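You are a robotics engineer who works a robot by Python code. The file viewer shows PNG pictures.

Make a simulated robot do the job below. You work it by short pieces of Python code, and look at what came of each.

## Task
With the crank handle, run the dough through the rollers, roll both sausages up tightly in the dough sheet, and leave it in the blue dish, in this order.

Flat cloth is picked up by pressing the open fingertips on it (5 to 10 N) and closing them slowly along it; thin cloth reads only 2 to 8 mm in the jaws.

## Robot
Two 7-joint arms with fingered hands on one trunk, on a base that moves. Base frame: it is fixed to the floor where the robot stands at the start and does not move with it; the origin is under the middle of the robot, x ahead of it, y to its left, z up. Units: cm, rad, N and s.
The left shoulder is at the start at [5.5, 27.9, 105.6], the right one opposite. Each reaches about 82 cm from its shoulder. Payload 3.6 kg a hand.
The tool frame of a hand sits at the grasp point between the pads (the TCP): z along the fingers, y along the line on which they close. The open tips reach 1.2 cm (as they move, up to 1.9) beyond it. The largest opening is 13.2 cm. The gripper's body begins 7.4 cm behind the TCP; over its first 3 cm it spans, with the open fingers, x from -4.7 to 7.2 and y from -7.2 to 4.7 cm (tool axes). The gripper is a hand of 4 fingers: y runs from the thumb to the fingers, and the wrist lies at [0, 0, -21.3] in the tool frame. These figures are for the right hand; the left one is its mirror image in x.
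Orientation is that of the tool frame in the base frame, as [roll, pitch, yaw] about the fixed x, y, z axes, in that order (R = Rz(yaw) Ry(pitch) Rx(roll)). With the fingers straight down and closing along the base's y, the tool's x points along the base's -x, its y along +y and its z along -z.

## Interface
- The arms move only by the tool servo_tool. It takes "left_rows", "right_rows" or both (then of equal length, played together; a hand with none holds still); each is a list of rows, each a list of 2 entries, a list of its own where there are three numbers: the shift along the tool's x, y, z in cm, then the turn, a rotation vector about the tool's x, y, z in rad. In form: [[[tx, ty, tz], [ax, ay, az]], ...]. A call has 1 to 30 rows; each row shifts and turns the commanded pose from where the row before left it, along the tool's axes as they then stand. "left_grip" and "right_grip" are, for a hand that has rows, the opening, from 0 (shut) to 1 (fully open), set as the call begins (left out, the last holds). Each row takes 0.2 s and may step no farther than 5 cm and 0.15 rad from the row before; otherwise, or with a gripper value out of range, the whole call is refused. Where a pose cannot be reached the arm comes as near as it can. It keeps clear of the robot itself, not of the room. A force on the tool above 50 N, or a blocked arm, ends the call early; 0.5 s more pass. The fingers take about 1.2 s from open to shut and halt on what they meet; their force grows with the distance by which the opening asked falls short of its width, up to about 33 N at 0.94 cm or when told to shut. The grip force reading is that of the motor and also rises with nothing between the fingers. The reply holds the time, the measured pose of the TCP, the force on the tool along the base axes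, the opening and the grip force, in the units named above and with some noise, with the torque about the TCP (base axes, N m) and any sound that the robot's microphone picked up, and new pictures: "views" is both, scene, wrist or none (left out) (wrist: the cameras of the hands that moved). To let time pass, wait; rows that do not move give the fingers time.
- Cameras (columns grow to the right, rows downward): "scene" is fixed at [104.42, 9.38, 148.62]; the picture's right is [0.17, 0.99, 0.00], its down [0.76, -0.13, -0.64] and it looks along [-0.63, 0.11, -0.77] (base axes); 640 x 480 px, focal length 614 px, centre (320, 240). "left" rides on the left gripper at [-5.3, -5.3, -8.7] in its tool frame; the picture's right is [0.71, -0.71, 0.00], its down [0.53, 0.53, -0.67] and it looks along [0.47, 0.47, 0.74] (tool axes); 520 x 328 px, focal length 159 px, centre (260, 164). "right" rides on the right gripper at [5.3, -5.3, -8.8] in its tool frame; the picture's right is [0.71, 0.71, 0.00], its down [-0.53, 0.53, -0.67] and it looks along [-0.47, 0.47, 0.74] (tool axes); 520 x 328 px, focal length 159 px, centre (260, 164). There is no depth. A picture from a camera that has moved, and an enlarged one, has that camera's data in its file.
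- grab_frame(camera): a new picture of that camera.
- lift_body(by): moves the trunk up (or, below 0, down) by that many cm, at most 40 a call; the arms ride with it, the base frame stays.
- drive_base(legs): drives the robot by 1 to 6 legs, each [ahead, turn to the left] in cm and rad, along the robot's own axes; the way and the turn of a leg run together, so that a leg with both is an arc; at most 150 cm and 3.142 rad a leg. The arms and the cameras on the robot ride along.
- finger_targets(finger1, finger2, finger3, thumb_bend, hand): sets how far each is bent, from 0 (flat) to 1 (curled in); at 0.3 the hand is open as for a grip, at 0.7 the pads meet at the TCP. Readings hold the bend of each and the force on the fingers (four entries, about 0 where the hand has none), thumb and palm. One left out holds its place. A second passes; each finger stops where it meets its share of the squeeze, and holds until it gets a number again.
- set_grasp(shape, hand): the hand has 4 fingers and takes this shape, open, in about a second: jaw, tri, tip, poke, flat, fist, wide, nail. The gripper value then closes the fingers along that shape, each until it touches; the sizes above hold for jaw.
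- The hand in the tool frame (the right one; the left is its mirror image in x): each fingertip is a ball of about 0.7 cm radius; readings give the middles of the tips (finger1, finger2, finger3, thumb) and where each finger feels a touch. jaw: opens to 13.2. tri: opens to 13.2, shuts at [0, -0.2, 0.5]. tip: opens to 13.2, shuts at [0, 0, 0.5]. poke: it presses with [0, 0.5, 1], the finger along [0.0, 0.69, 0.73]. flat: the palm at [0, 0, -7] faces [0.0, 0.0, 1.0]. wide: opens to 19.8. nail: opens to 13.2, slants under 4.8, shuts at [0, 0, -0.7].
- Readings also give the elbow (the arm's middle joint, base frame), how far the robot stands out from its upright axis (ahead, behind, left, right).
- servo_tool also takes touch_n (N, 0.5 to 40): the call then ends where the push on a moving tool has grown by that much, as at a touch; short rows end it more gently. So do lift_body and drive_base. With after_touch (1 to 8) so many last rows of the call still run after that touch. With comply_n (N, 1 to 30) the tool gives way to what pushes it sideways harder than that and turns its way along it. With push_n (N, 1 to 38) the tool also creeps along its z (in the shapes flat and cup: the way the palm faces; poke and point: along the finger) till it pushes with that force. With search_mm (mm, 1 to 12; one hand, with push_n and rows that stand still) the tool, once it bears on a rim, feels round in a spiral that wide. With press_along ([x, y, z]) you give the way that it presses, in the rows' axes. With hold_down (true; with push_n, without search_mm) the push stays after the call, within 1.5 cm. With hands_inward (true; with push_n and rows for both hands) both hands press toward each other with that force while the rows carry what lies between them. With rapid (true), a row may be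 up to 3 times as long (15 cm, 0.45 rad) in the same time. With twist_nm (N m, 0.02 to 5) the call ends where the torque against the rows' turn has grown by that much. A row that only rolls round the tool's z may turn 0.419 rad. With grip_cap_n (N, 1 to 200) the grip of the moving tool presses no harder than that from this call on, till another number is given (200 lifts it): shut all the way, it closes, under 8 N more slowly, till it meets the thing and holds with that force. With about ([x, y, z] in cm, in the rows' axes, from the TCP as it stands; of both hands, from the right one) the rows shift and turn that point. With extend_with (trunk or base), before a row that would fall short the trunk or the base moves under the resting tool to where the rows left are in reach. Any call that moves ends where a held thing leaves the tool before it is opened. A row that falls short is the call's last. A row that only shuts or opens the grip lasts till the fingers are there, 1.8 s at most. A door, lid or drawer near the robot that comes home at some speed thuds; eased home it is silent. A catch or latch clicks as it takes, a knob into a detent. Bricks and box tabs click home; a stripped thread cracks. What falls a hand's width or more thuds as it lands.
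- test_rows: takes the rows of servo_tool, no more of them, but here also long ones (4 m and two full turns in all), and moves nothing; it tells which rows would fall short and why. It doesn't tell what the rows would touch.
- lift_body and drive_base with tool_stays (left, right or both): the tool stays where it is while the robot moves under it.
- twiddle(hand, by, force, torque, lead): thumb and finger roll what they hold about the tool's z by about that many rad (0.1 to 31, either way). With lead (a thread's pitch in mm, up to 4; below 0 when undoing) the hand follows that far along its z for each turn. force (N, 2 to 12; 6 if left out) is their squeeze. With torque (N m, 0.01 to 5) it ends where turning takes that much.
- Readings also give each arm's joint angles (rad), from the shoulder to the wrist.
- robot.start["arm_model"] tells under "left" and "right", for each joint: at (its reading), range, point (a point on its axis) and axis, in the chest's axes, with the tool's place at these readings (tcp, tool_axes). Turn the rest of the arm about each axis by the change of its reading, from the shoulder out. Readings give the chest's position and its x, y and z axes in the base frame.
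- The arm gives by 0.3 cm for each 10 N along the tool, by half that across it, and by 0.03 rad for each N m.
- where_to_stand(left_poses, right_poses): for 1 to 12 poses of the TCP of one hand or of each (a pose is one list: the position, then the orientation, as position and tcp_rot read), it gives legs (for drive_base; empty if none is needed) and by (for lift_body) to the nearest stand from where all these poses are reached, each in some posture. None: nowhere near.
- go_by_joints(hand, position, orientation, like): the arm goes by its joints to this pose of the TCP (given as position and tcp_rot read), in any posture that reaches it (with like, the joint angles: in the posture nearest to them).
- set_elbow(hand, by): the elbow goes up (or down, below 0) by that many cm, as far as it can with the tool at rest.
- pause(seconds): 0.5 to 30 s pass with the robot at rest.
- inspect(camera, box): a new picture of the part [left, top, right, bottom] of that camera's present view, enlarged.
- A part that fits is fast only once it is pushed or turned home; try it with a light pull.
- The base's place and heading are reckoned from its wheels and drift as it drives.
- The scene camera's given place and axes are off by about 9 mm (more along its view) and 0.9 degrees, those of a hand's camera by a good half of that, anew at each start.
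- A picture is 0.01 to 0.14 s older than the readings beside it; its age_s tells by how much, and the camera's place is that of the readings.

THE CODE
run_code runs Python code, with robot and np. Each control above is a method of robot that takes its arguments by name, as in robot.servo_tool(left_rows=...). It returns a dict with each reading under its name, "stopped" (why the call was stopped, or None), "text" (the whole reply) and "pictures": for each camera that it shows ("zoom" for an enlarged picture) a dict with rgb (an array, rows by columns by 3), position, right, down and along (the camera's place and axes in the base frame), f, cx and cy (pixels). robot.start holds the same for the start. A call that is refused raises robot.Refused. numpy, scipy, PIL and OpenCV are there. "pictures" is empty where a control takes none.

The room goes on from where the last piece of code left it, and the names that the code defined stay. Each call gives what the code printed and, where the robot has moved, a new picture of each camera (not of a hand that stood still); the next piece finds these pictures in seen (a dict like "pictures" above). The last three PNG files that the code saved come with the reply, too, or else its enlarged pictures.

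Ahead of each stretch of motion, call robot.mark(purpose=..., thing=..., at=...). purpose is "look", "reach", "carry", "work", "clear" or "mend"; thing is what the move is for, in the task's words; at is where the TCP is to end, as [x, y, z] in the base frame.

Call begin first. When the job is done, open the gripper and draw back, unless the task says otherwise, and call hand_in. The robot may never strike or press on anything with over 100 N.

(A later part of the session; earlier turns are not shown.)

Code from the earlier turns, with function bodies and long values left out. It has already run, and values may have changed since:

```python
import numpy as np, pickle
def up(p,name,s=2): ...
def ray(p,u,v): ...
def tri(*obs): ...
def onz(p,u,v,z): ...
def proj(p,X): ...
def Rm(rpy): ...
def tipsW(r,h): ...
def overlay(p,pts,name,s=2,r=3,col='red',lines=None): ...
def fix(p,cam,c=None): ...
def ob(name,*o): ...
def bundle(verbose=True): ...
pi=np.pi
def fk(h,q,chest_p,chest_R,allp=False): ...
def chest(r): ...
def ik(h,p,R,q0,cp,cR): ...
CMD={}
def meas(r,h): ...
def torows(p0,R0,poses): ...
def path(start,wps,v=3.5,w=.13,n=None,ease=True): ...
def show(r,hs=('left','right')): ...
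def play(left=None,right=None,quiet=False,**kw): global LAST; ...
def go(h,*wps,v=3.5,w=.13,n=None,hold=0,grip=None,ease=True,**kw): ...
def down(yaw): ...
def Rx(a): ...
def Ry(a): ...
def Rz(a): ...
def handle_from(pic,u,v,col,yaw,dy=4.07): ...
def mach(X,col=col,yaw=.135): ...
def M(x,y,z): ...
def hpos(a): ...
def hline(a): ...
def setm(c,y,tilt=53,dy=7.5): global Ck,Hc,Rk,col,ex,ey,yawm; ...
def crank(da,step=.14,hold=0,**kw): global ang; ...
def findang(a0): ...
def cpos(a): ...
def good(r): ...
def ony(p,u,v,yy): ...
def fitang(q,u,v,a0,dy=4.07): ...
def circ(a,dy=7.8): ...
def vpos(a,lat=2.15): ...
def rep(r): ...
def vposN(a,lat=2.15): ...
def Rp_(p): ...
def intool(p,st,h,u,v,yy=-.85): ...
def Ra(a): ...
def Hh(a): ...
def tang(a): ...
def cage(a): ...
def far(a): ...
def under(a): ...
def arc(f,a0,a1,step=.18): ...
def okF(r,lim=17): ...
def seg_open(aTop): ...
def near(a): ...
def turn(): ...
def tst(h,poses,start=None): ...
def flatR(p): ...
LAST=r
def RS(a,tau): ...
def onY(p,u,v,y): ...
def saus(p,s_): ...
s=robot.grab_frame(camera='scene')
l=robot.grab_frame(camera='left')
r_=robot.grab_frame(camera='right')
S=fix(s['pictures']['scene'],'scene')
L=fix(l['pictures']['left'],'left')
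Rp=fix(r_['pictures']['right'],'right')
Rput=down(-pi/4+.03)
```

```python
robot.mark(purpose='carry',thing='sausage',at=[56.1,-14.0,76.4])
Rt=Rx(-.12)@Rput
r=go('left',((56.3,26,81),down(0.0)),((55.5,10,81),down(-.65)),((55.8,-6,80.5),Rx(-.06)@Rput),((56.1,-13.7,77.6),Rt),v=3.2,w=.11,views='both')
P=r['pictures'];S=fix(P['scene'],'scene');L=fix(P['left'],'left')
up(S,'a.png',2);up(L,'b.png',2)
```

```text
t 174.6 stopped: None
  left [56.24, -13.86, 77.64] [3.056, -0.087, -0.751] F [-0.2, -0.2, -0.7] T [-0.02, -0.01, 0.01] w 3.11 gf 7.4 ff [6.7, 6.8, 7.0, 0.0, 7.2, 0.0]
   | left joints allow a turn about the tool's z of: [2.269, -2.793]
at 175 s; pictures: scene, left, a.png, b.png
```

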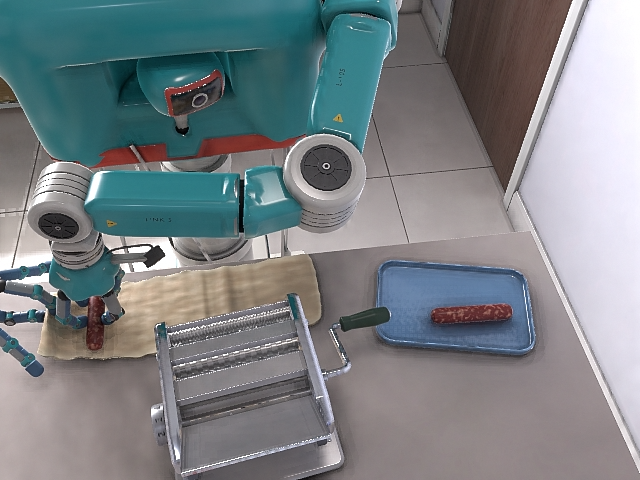

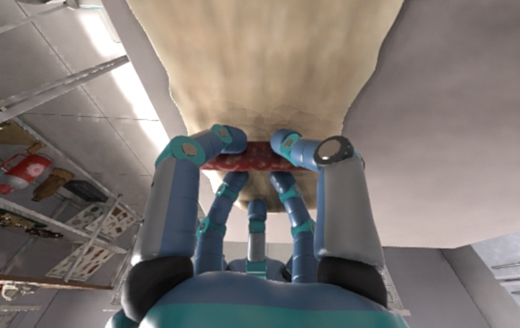

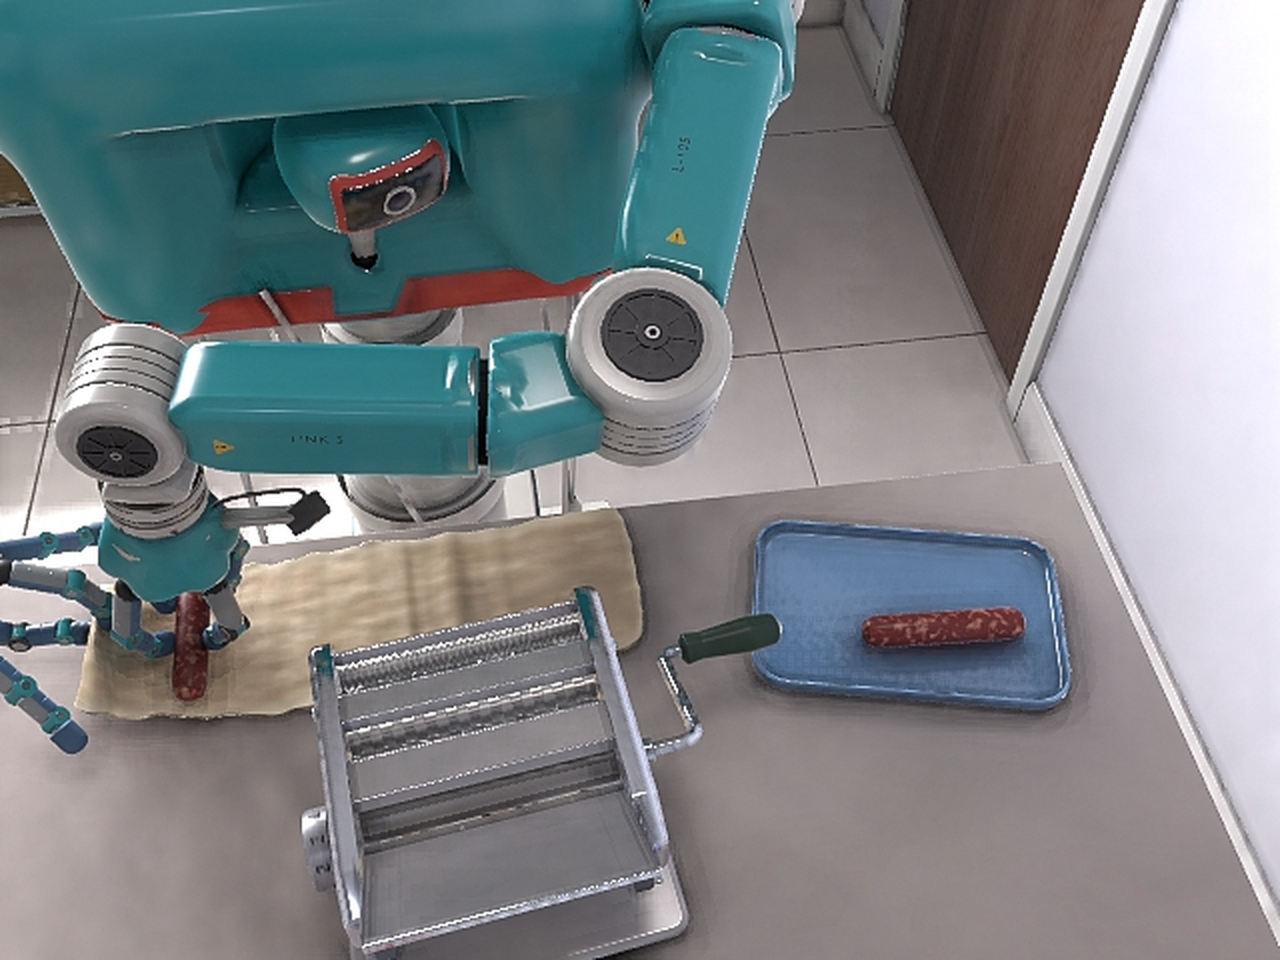

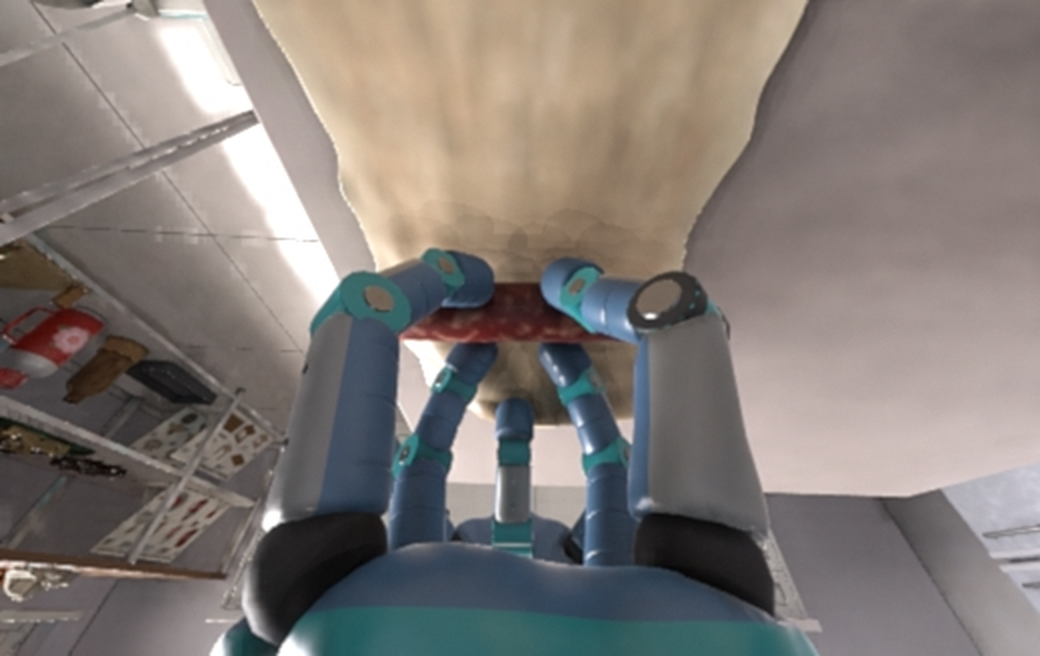

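```python
for u,v in [(253,0),(300,85),(340,180),(375,265),(405,335),(806,0),(755,130),(715,190),(685,262)]:
    print((u,v),onz(L,u/2,v/2,74.3))
print([onz(S,u/2,v/2,76.9) for u,v in[(189,698),(192,600)]])
print([onz(S,u/2,v/2,74.25) for u,v in[(90,712),(150,716),(200,718),(250,714),(300,709),(250,566),(300,555)]])
(u,v),=saus(S,3)[1:2];print(u.mean(),v.mean())
```

```text
(253, 0) [49.62 -6.09 74.3 ]
(300, 85) [49.93 -7.72 74.3 ]
(340, 180) [ 50.   -10.32  74.3 ]
(375, 265) [ 50.06 -13.88  74.3 ]
(405, 335) [ 50.2  -18.48  74.3 ]
(806, 0) [62.68 -5.72 74.3 ]
(755, 130) [63.06 -8.42 74.3 ]
(715, 190) [ 62.76 -10.25  74.3 ]
(685, 262) [ 62.99 -13.27  74.3 ]
[array([ 61.97, -13.7 ,  76.9 ]), array([ 54.08, -14.06,  76.9 ])]
[array([ 60.41, -21.13,  74.25]), array([ 61.35, -17.07,  74.25]), array([ 62.03, -13.7 ,  74.25]), array([ 62.25, -10.37,  74.25]), array([62.38, -7.01, 74.25]), array([ 49.76, -10.89,  74.25]), array([49.32, -7.24, 74.25])]
191.86180422264874 149.70326295585411
at 175 s; pictures: none, as the robot has not moved
```

```python
r=go('left',((56.08,-13.85,76.3),Rt),n=3,quiet=True);show(r,['left'])
robot.mark(purpose='clear',thing='sausage',at=[56.1,-13.4,80])
r=play(left=[CMD['left']]*3,left_grip=.40,quiet=True);show(r,['left'])
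RB=down(np.radians(40.5))
robot.mark(purpose='reach',thing='second sausage',at=[63.9,37.9,76.4])
r=go('left',((56.05,-13.4,79.8),Rt),((55.6,-5,82),Rx(-.05)@down(-.65)),((55.5,12,82.5),down(-.15)),((58,28,82.5),down(.35)),((63.6,37.5,79.6),RB),v=3.5,w=.12,grip=.43,views='both')
P=r['pictures'];S=fix(P['scene'],'scene');L=fix(P['left'],'left')
up(S,'a.png',2);overlay(L,[(63.9,37.9,75.7)],'b.png',2,lines=[[np.array([63.9,37.9,75.7])+k*5.75*np.array([np.cos(1.492),np.sin(1.492),0]) for k in(-1,1)]])
```

```text
t 175.7 stopped: None
  left [56.05, -14.13, 76.47] [3.056, -0.088, -0.751] F [1.5, 0.1, 3.7] T [0.01, 0.01, 0.03] w 3.12 gf 8.4 ff [6.6, 7.6, 7.6, 0.0, 7.6, 0.1]
   | left joints allow a turn about the tool's z of: [2.269, -2.618]
t 177.2 stopped: None
  left [56.04, -14.0, 76.27] [3.056, -0.087, -0.751] F [0.4, 0.4, -0.6] T [-0.01, -0.01, -0.02] w 5.51 gf 0.1 ff [0.1, 0.0, 0.0, 0.0, 0.0, 0.1]
   | left joints allow a turn about the tool's z of: [2.269, -2.618]
t 181.4 stopped: None
  left [63.45, 37.54, 79.46] [-3.139, 0.003, 0.708] F [0.4, -0.9, 0.8] T [0.0, 0.01, 0.0] w 5.84 gf 0.0 ff [0.0, 0.1, 0.0, 0.0, 0.0, 0.0]
   | left joints allow a turn about the tool's z of: [2.967, -2.967]
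at 181 s; pictures: scene, left, a.png, b.png
```

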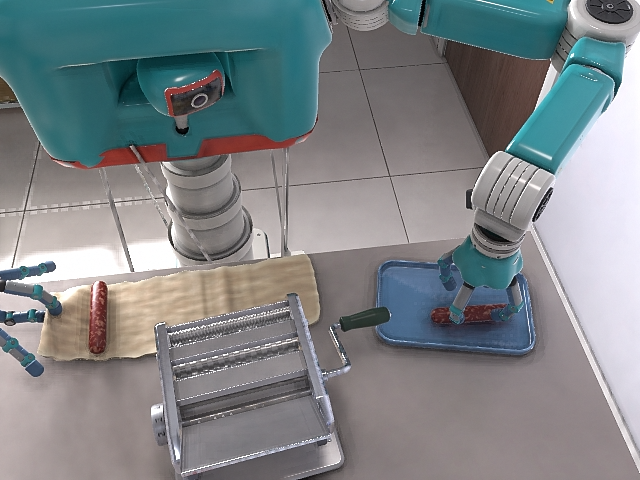

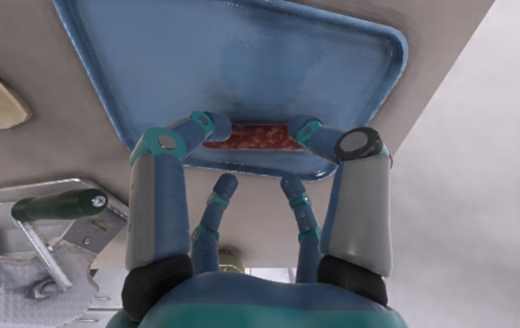

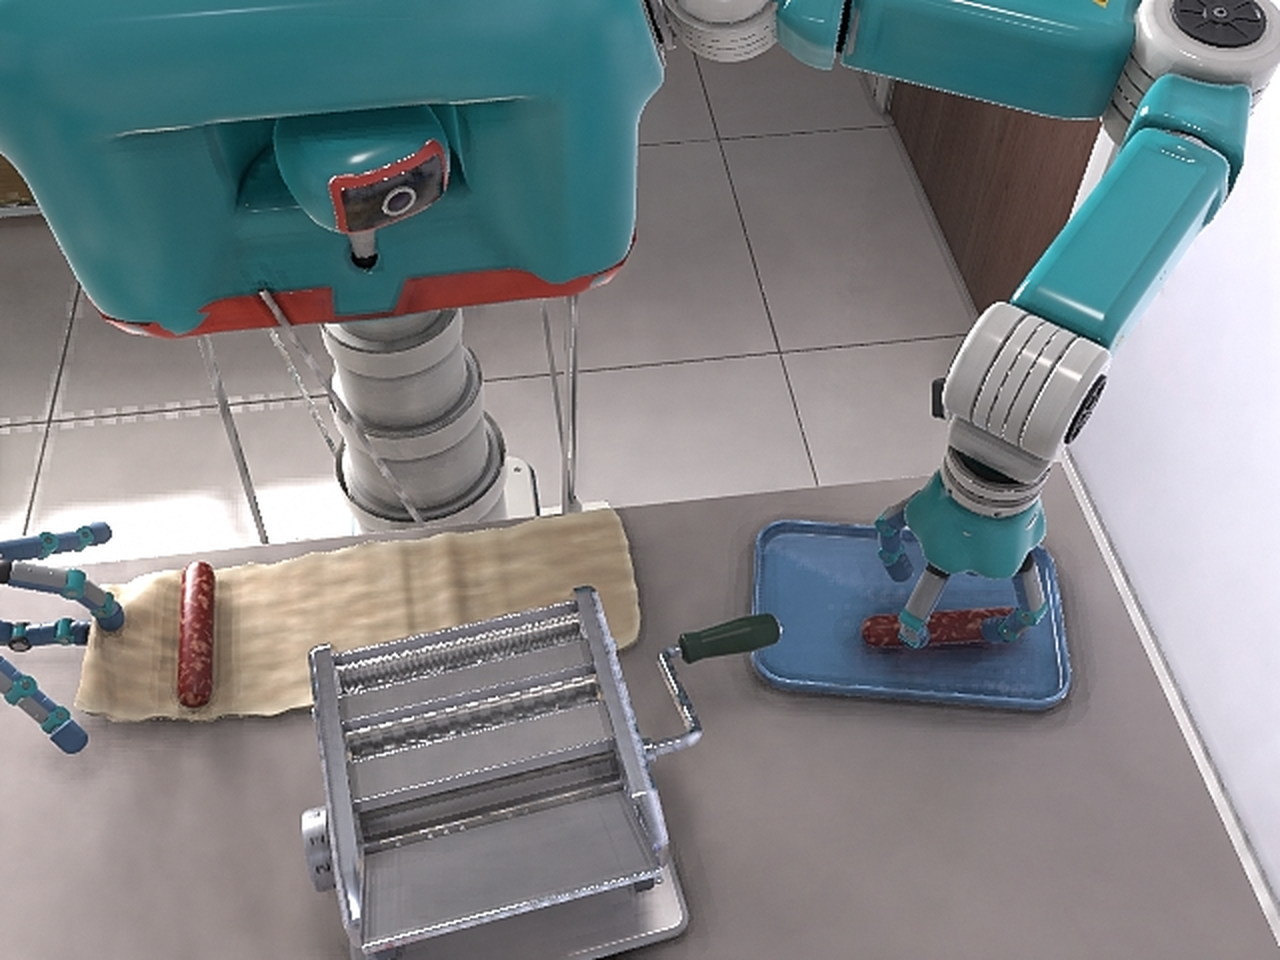

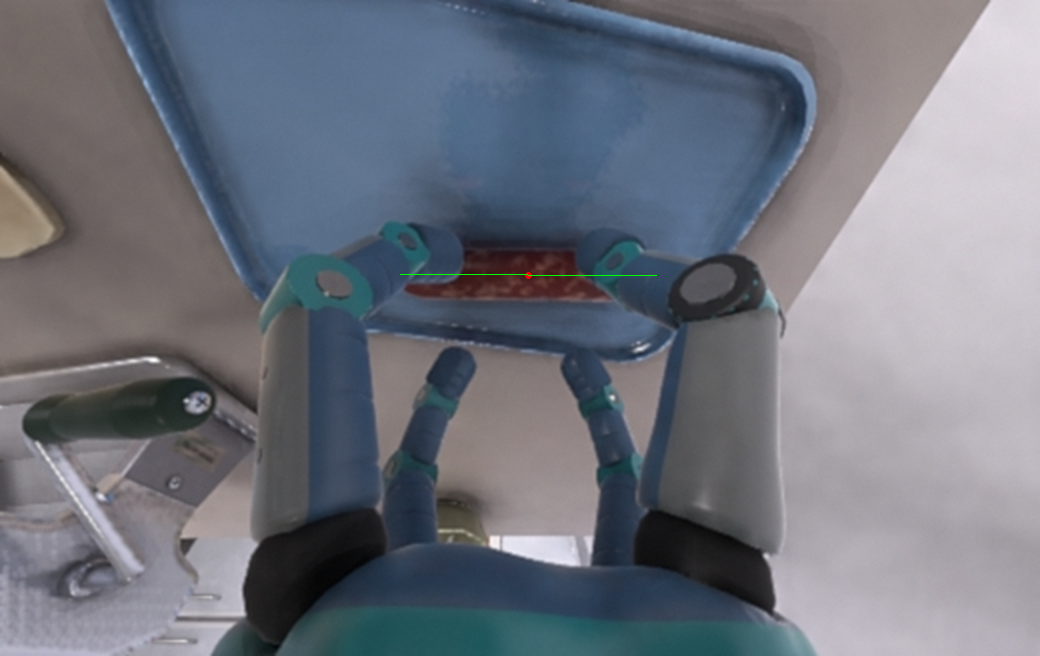

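```python
print('A',[onz(S,u/2,v/2,75.53) for u,v in[(199,562),(195,707),(181,635),(214,635)]])
r=go('left',((64.0,37.88,77.6),RB),((64.0,37.88,76.4),RB),v=1.5,quiet=True);show(r,['left'])
r=play(left=[CMD['left']],left_grip=0,grip_cap_n=8,quiet=True);show(r,['left'])
print(r['left_fingertips'])
robot.mark(purpose='carry',thing='second sausage',at=[56.1,-10.4,76.4])
if 2.6<r['left_grip_width']<3.6:
    r=go('left',((63.7,37.6,78.6),RB),n=3,views='both')
    P=r['pictures'];S=fix(P['scene'],'scene');L=fix(P['left'],'left')
    up(S,'a.png',2);up(L,'b.png',2)
```

```text
A [array([ 49.79, -14.24,  75.53]), array([ 61.89, -13.69,  75.53]), array([ 55.97, -15.06,  75.53]), array([ 56.33, -12.78,  75.53])]
t 182.6 stopped: None
  left [63.95, 37.79, 76.16] [-3.139, 0.002, 0.708] F [0.5, 0.0, -0.1] T [-0.02, -0.03, 0.02] w 5.84 gf 0.1 ff [0.1, 0.0, 0.1, 0.0, 0.1, 0.0]
   | left joints allow a turn about the tool's z of: [2.793, -3.142]
t 183.9 stopped: None
  left [63.93, 37.82, 76.27] [-3.139, 0.002, 0.708] F [-1.0, 0.0, 1.8] T [0.03, 0.04, 0.02] w 3.45 gf 5.0 ff [0.6, 0.6, 1.0, 0.1, 0.9, 0.0]
   | left joints allow a turn about the tool's z of: [2.793, -3.142]
[[-2.62, -0.02, 0.57], [0.0, 2.41, 0.63], [2.46, -0.06, 0.7], [-0.06, -2.45, 0.63]]
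t 184.9 stopped: None
  left [63.66, 37.33, 78.48] [-3.139, 0.002, 0.708] F [0.6, -0.7, -0.5] T [0.02, 0.04, 0.0] w 3.5 gf 7.7 ff [5.6, 6.7, 4.9, 0.0, 5.7, 0.1]
   | left joints allow a turn about the tool's z of: [2.793, -2.967]
at 185 s; pictures: scene, left, a.png, b.png
```

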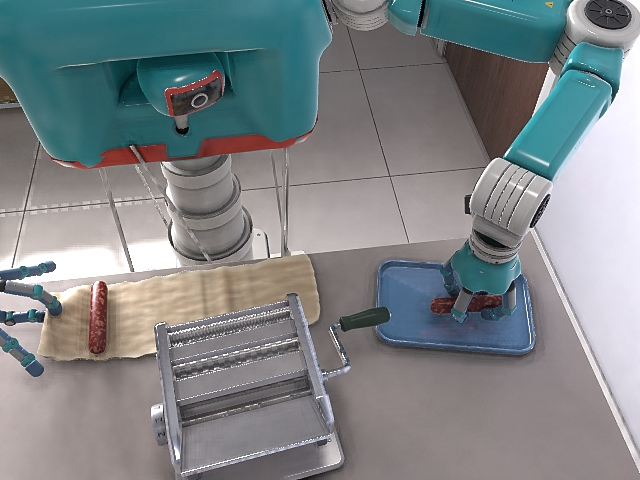

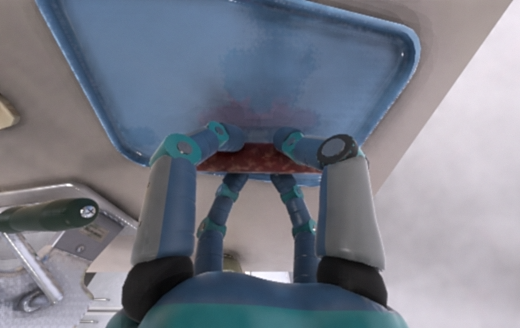

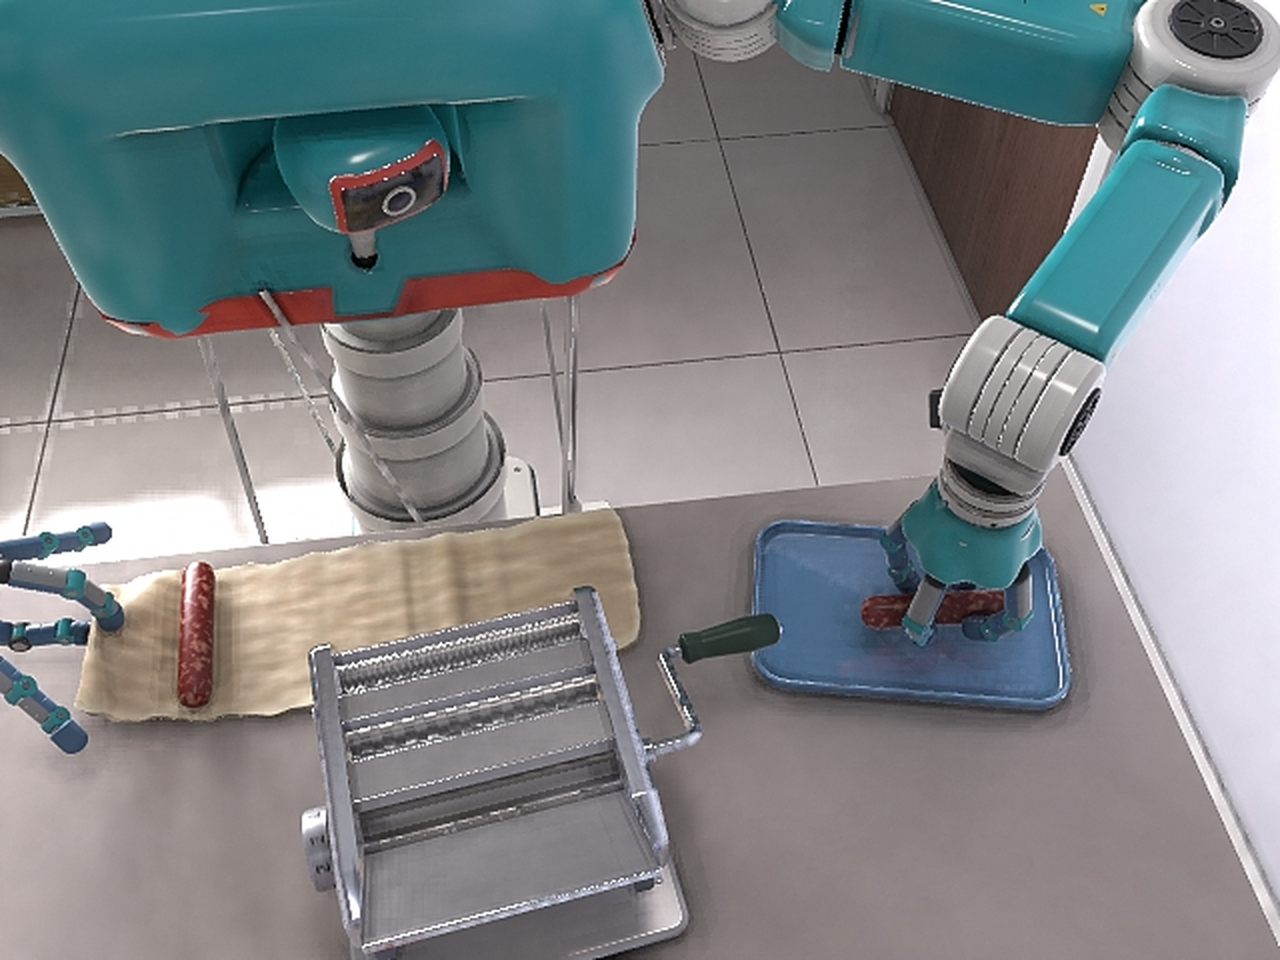

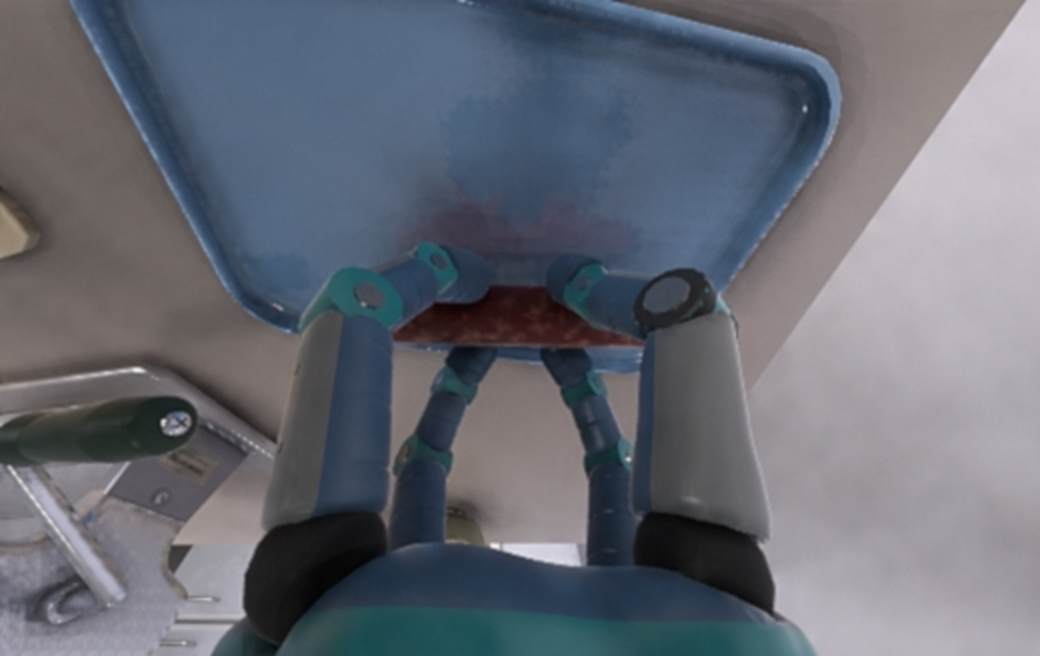

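```python
Rt2=Rx(-.12)@down(-pi/4+.04)
r=go('left',((59,31,81.5),down(.35)),((55.6,12,81.5),down(-.3)),((55.8,-3,80.3),Rx(-.06)@down(-.7)),((56.05,-9.8,77.8),Rt2),((56.05,-10.0,76.3),Rt2),v=3.0,w=.11,views='both')
P=r['pictures'];S=fix(P['scene'],'scene');L=fix(P['left'],'left')
up(S,'a.png',2);up(L,'b.png',2)
```

```text
t 189.4 stopped: None
  left [56.04, -10.27, 76.21] [3.052, -0.082, -0.741] F [0.0, 0.7, -0.5] T [-0.01, 0.02, -0.01] w 3.45 gf 7.8 ff [6.2, 6.6, 5.3, 0.0, 5.4, 0.0]
   | left joints allow a turn about the tool's z of: [2.443, -3.665]
at 189 s; pictures: scene, left, a.png, b.png
```

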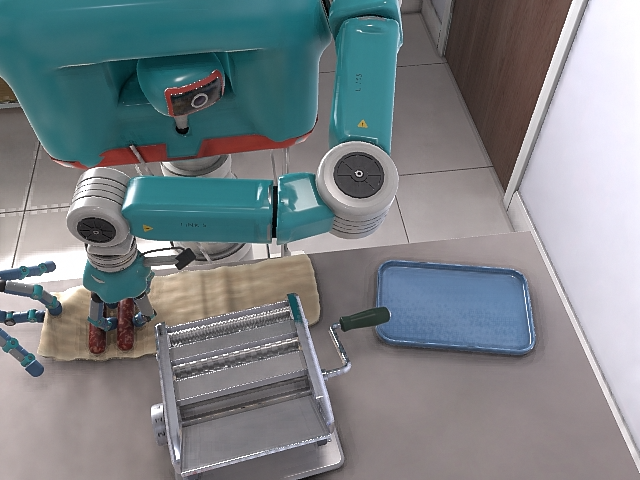

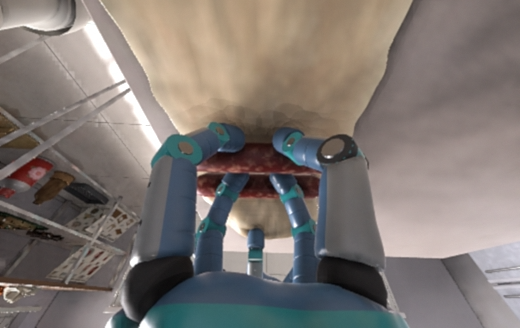

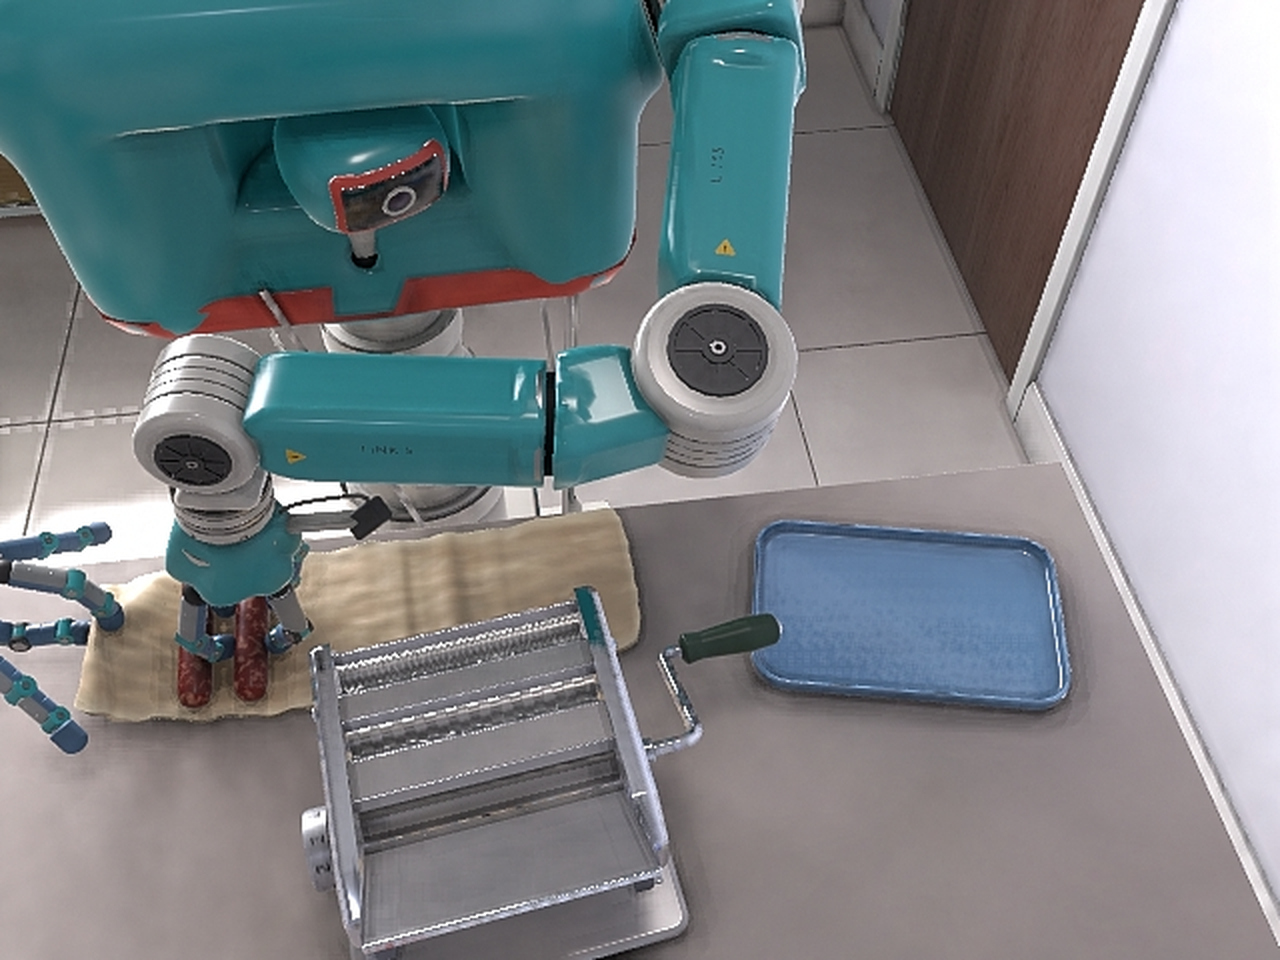

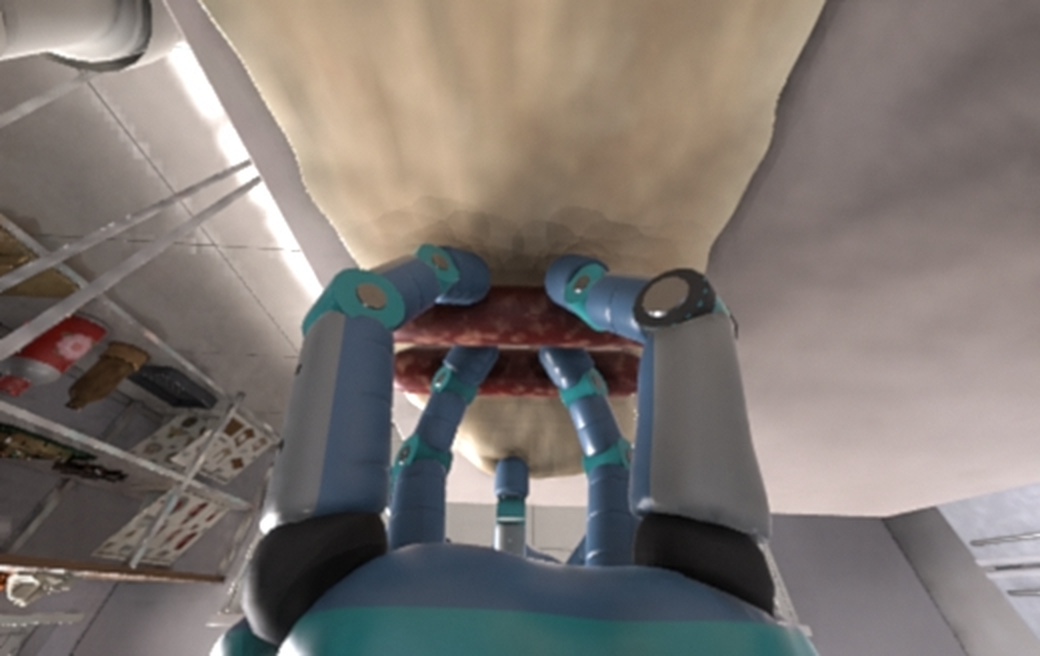

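```python
robot.mark(purpose='clear',thing='second sausage',at=[55,27,84])
r=play(left=[(CMD['left'][0]+np.array([0,.08,-.08]),Rt2)]*3,left_grip=.34,quiet=True);show(r,['left'])
r=go('left',((56.05,-9.6,79.2),Rt2),n=3,quiet=True)
r=go('left',((55.6,-3,82),Rx(-.06)@Rput),((55.2,12,83.5),Rput),((55,27,84),Rput),v=3.8,grip=.95,views='both')
P=r['pictures'];S=fix(P['scene'],'scene');L=fix(P['left'],'left')
z=robot.inspect(camera='left',box=[215,215,305,275]);up(z['pictures']['zoom'],'b.png',1.5)
z=robot.inspect(camera='scene',box=[0,250,180,385]);Z=fix(z['pictures']['zoom'],'scene');up(Z,'a.png',1.5)
```

```text
t 190.5 stopped: None
  left [56.18, -9.94, 76.13] [3.054, -0.082, -0.741] F [0.3, -0.2, 0.6] T [-0.05, 0.01, -0.01] w 4.43 gf 0.1 ff [0.0, 0.0, 0.0, 0.1, 0.0, 0.1]
   | left joints allow a turn about the tool's z of: [2.443, -3.665]
t 194.5 stopped: None
  left [55.06, 26.76, 84.03] [3.14, 0.0, -0.754] F [0.5, -0.7, 0.7] T [0.02, 0.0, -0.03] w 12.43 gf 0.0 ff [0.0, 0.0, 0.0, 0.1, 0.0, 0.0]
   | left joints allow a turn about the tool's z of: [1.92, -4.014]
at 194 s; pictures: scene, left, b.png, a.png
```

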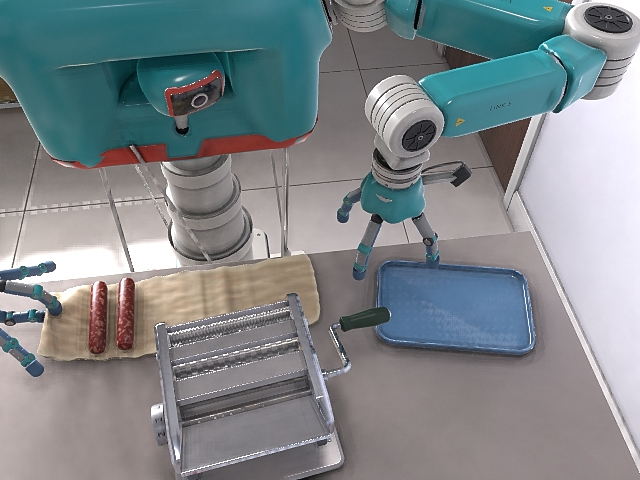

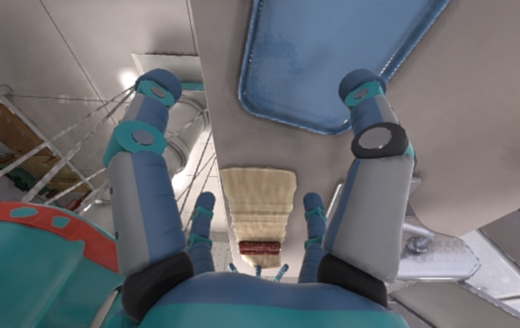

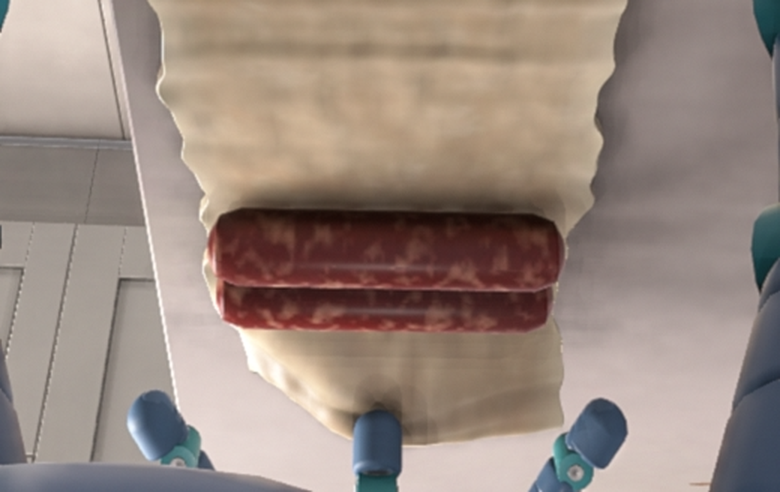

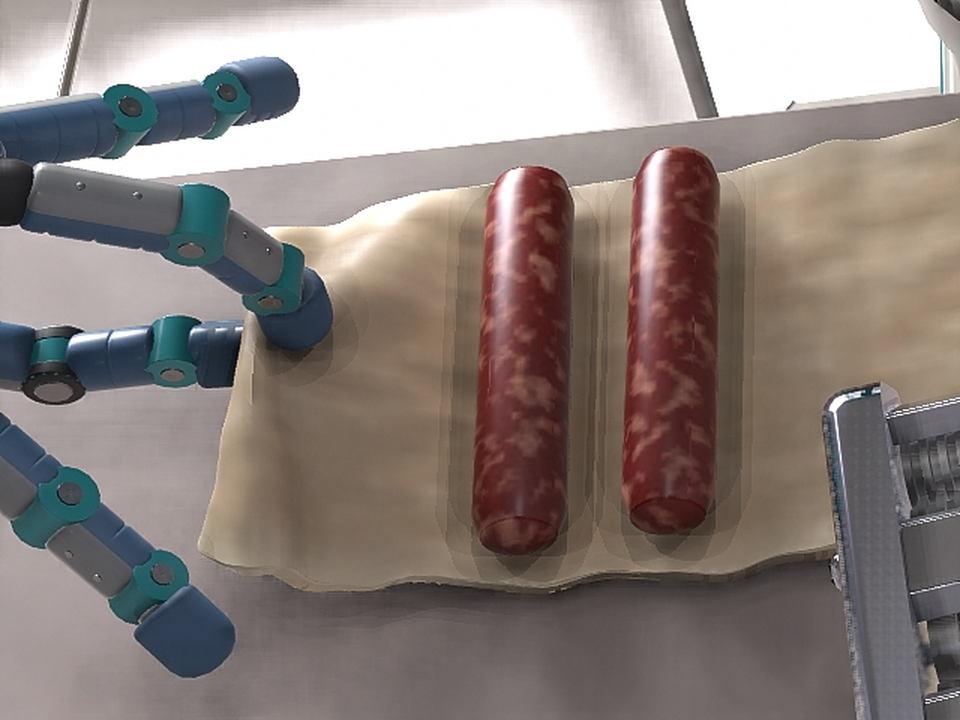

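```python
print('A',[onz(Z,u/1.5,v/1.5,75.53) for u,v in[(530,167),(518,555),(479,360),(570,360)]])
print('B',[onz(Z,u/1.5,v/1.5,75.53) for u,v in[(676,148),(667,533),(627,340),(717,340)]])
ZL=fix(robot.inspect(camera='left',box=[215,215,305,275])['pictures']['zoom'],'left')
print('far crest corner',tri([(Z,198/1.5,548/1.5),(ZL,563/1.5,425/1.5)]) if False else '')
z=robot.inspect(camera='right',box=[190,70,370,210]);ZR=fix(z['pictures']['zoom'],'right');up(ZR,'c.png',1.6)
```

```text
A [array([ 49.84, -14.26,  75.53]), array([ 61.97, -13.74,  75.53]), array([ 55.96, -15.16,  75.53]), array([ 56.33, -12.8 ,  75.53])]
B [array([ 49.81, -10.33,  75.53]), array([ 61.92, -10.07,  75.53]), array([ 55.93, -11.35,  75.53]), array([56.29, -9.01, 75.53])]
far crest corner 
at 194 s; pictures: c.png
```

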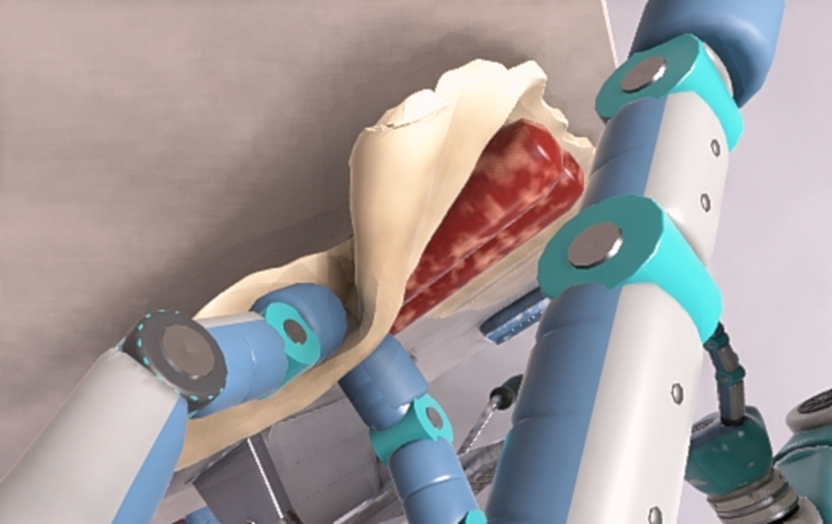

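```python
print('far corner',tri((Z,198/1.5,548/1.5),(ZL,563/1.5,425/1.5)))
print('near corner',tri((ZL,250/1.5,370/1.5),(ZR,365/1.6,130/1.6)),tri((ZL,250/1.5,370/1.5),(ZR,470/1.6,62/1.6)))
print('finger2',tipsW(LAST,'right'))
yw=pi+.03
def PR(py,pz,tau,x=56.1):
    R=RS(yw,tau);return (np.array([x,py,pz])-R@np.array([0,.2,.33]),R)   # by thumb centre
print(tipsW(LAST,'right')[3])
for tau in (0,-.3,-.5):
    print(tau,tst('right',[PR(-17,80,.8),PR(-14,80.7,.6),PR(-11.5,79.8,.3),PR(-10.2,78.4,tau)]))
```

```text
far corner (array([ 62.44, -20.52,  77.77]), [0.47, 0.47])
near corner (array([ 51.83, -21.9 ,  75.62]), [0.76, 0.76]) (array([ 50.96, -21.04,  75.68]), [0.19, 0.19])
finger2 [[ 47.88909944 -20.62010587  77.38619428]
 [ 56.10954293 -19.04520682  78.47256524]
 [ 64.43798598 -20.42318882  77.41223416]
 [ 56.06473805 -20.2399211   77.43302191]]
[ 56.06473805 -20.2399211   77.43302191]
0 every row is in reach
-0.3 every row is in reach
-0.5 every row is in reach
at 194 s; pictures: scene
```

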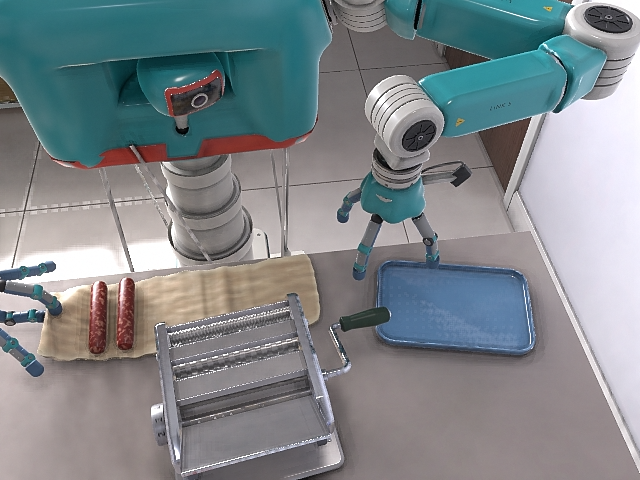

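```python
robot.mark(purpose='work',thing='dough sheet',at=[55.9,-9.9,78.6])
r=go('right',PR(-19.1,79.0,.7),PR(-16.5,80.2,.5,56.05),PR(-13.6,80.45,.25,56.0),v=1.0,w=.07,views='both')
def look3(sb=[0,250,180,385],lb=[215,215,305,275],rb=[170,70,390,235],k=1.3):
    global Z,ZL,ZR
    Z=fix(robot.inspect(camera='scene',box=sb)['pictures']['zoom'],'scene');up(Z,'a.png',k)
    ZL=fix(robot.inspect(camera='left',box=lb)['pictures']['zoom'],'left');up(ZL,'b.png',1.5)
    ZR=fix(robot.inspect(camera='right',box=rb)['pictures']['zoom'],'right');up(ZR,'c.png',1.5)
look3()
```

```text
t 196.8 stopped: None
  right [55.85, -14.04, 80.55] [2.891, -0.004, -3.119] F [-0.3, 0.5, 0.0] T [0.0, 0.01, -0.01] w 0.86 gf 10.2 ff [0.1, 0.1, 0.0, 0.1, 0.1, 0.1]
   | right joints allow a turn about the tool's z of: [3.142, -2.793]
at 197 s; pictures: scene, right, a.png, b.png, c.png
```

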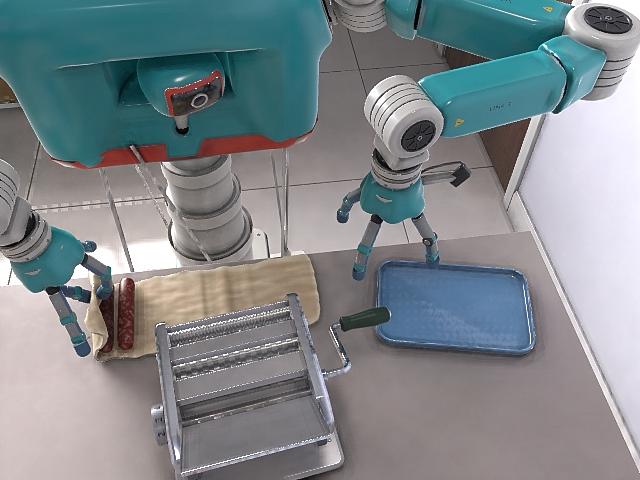

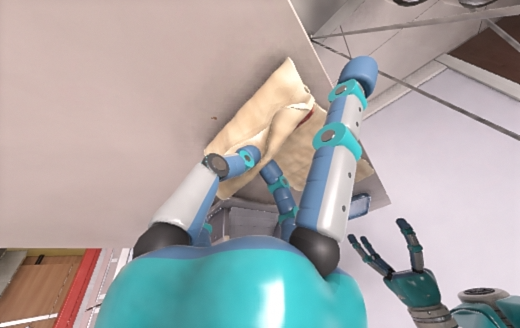

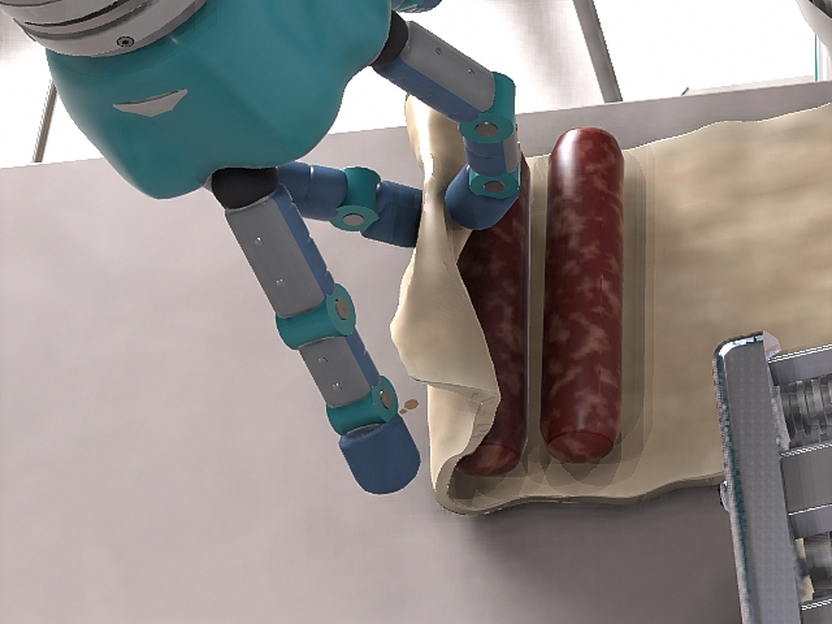

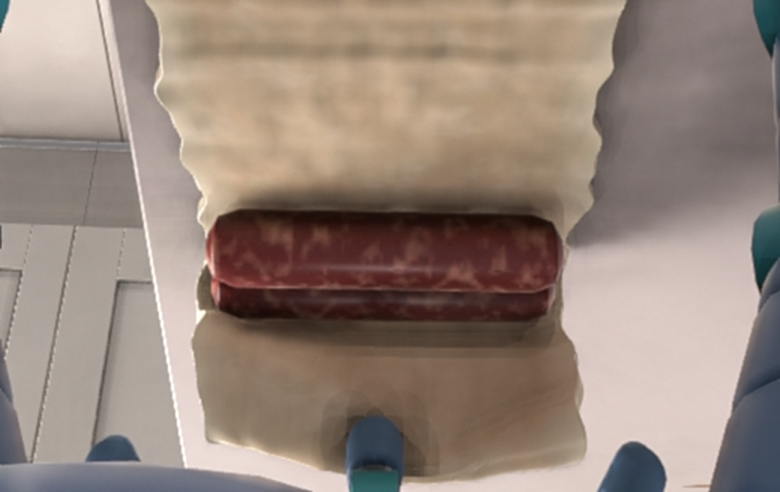

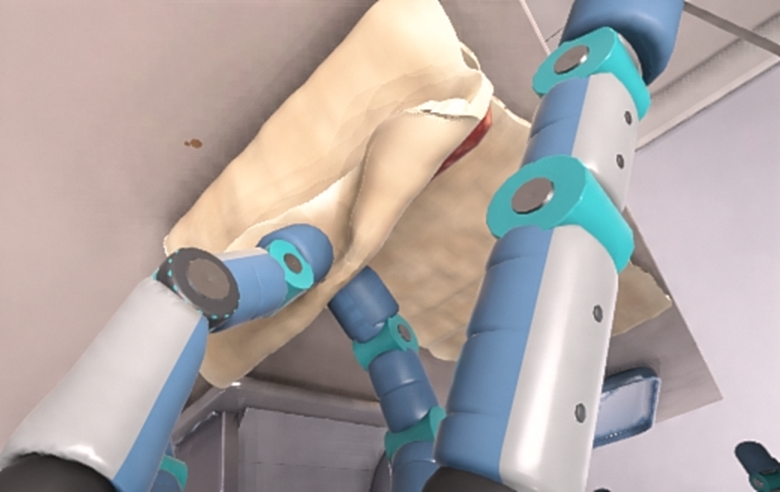

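```python
r=go('right',PR(-10.9,79.6,0,55.95),PR(-9.2,78.35,-.35,55.9),v=1.0,w=.07,views='both')
print(tipsW(r,'right'))
look3()
```

```text
t 199.4 stopped: None
  right [55.84, -9.54, 78.51] [-2.791, -0.002, -3.115] F [-0.4, 0.7, 0.2] T [-0.03, 0.03, -0.03] w 0.92 gf 10.5 ff [0.1, 0.1, 0.0, 0.0, 0.0, 0.0]
   | right joints allow a turn about the tool's z of: [2.793, -3.142]
[[47.57475951 -9.8404802  78.36435892]
 [55.87797063 -8.03229277 77.5331289 ]
 [64.11825563 -9.3738672  78.37478278]
 [55.8112279  -9.61495408 78.13256914]]
at 199 s; pictures: scene, right, a.png, b.png, c.png
```

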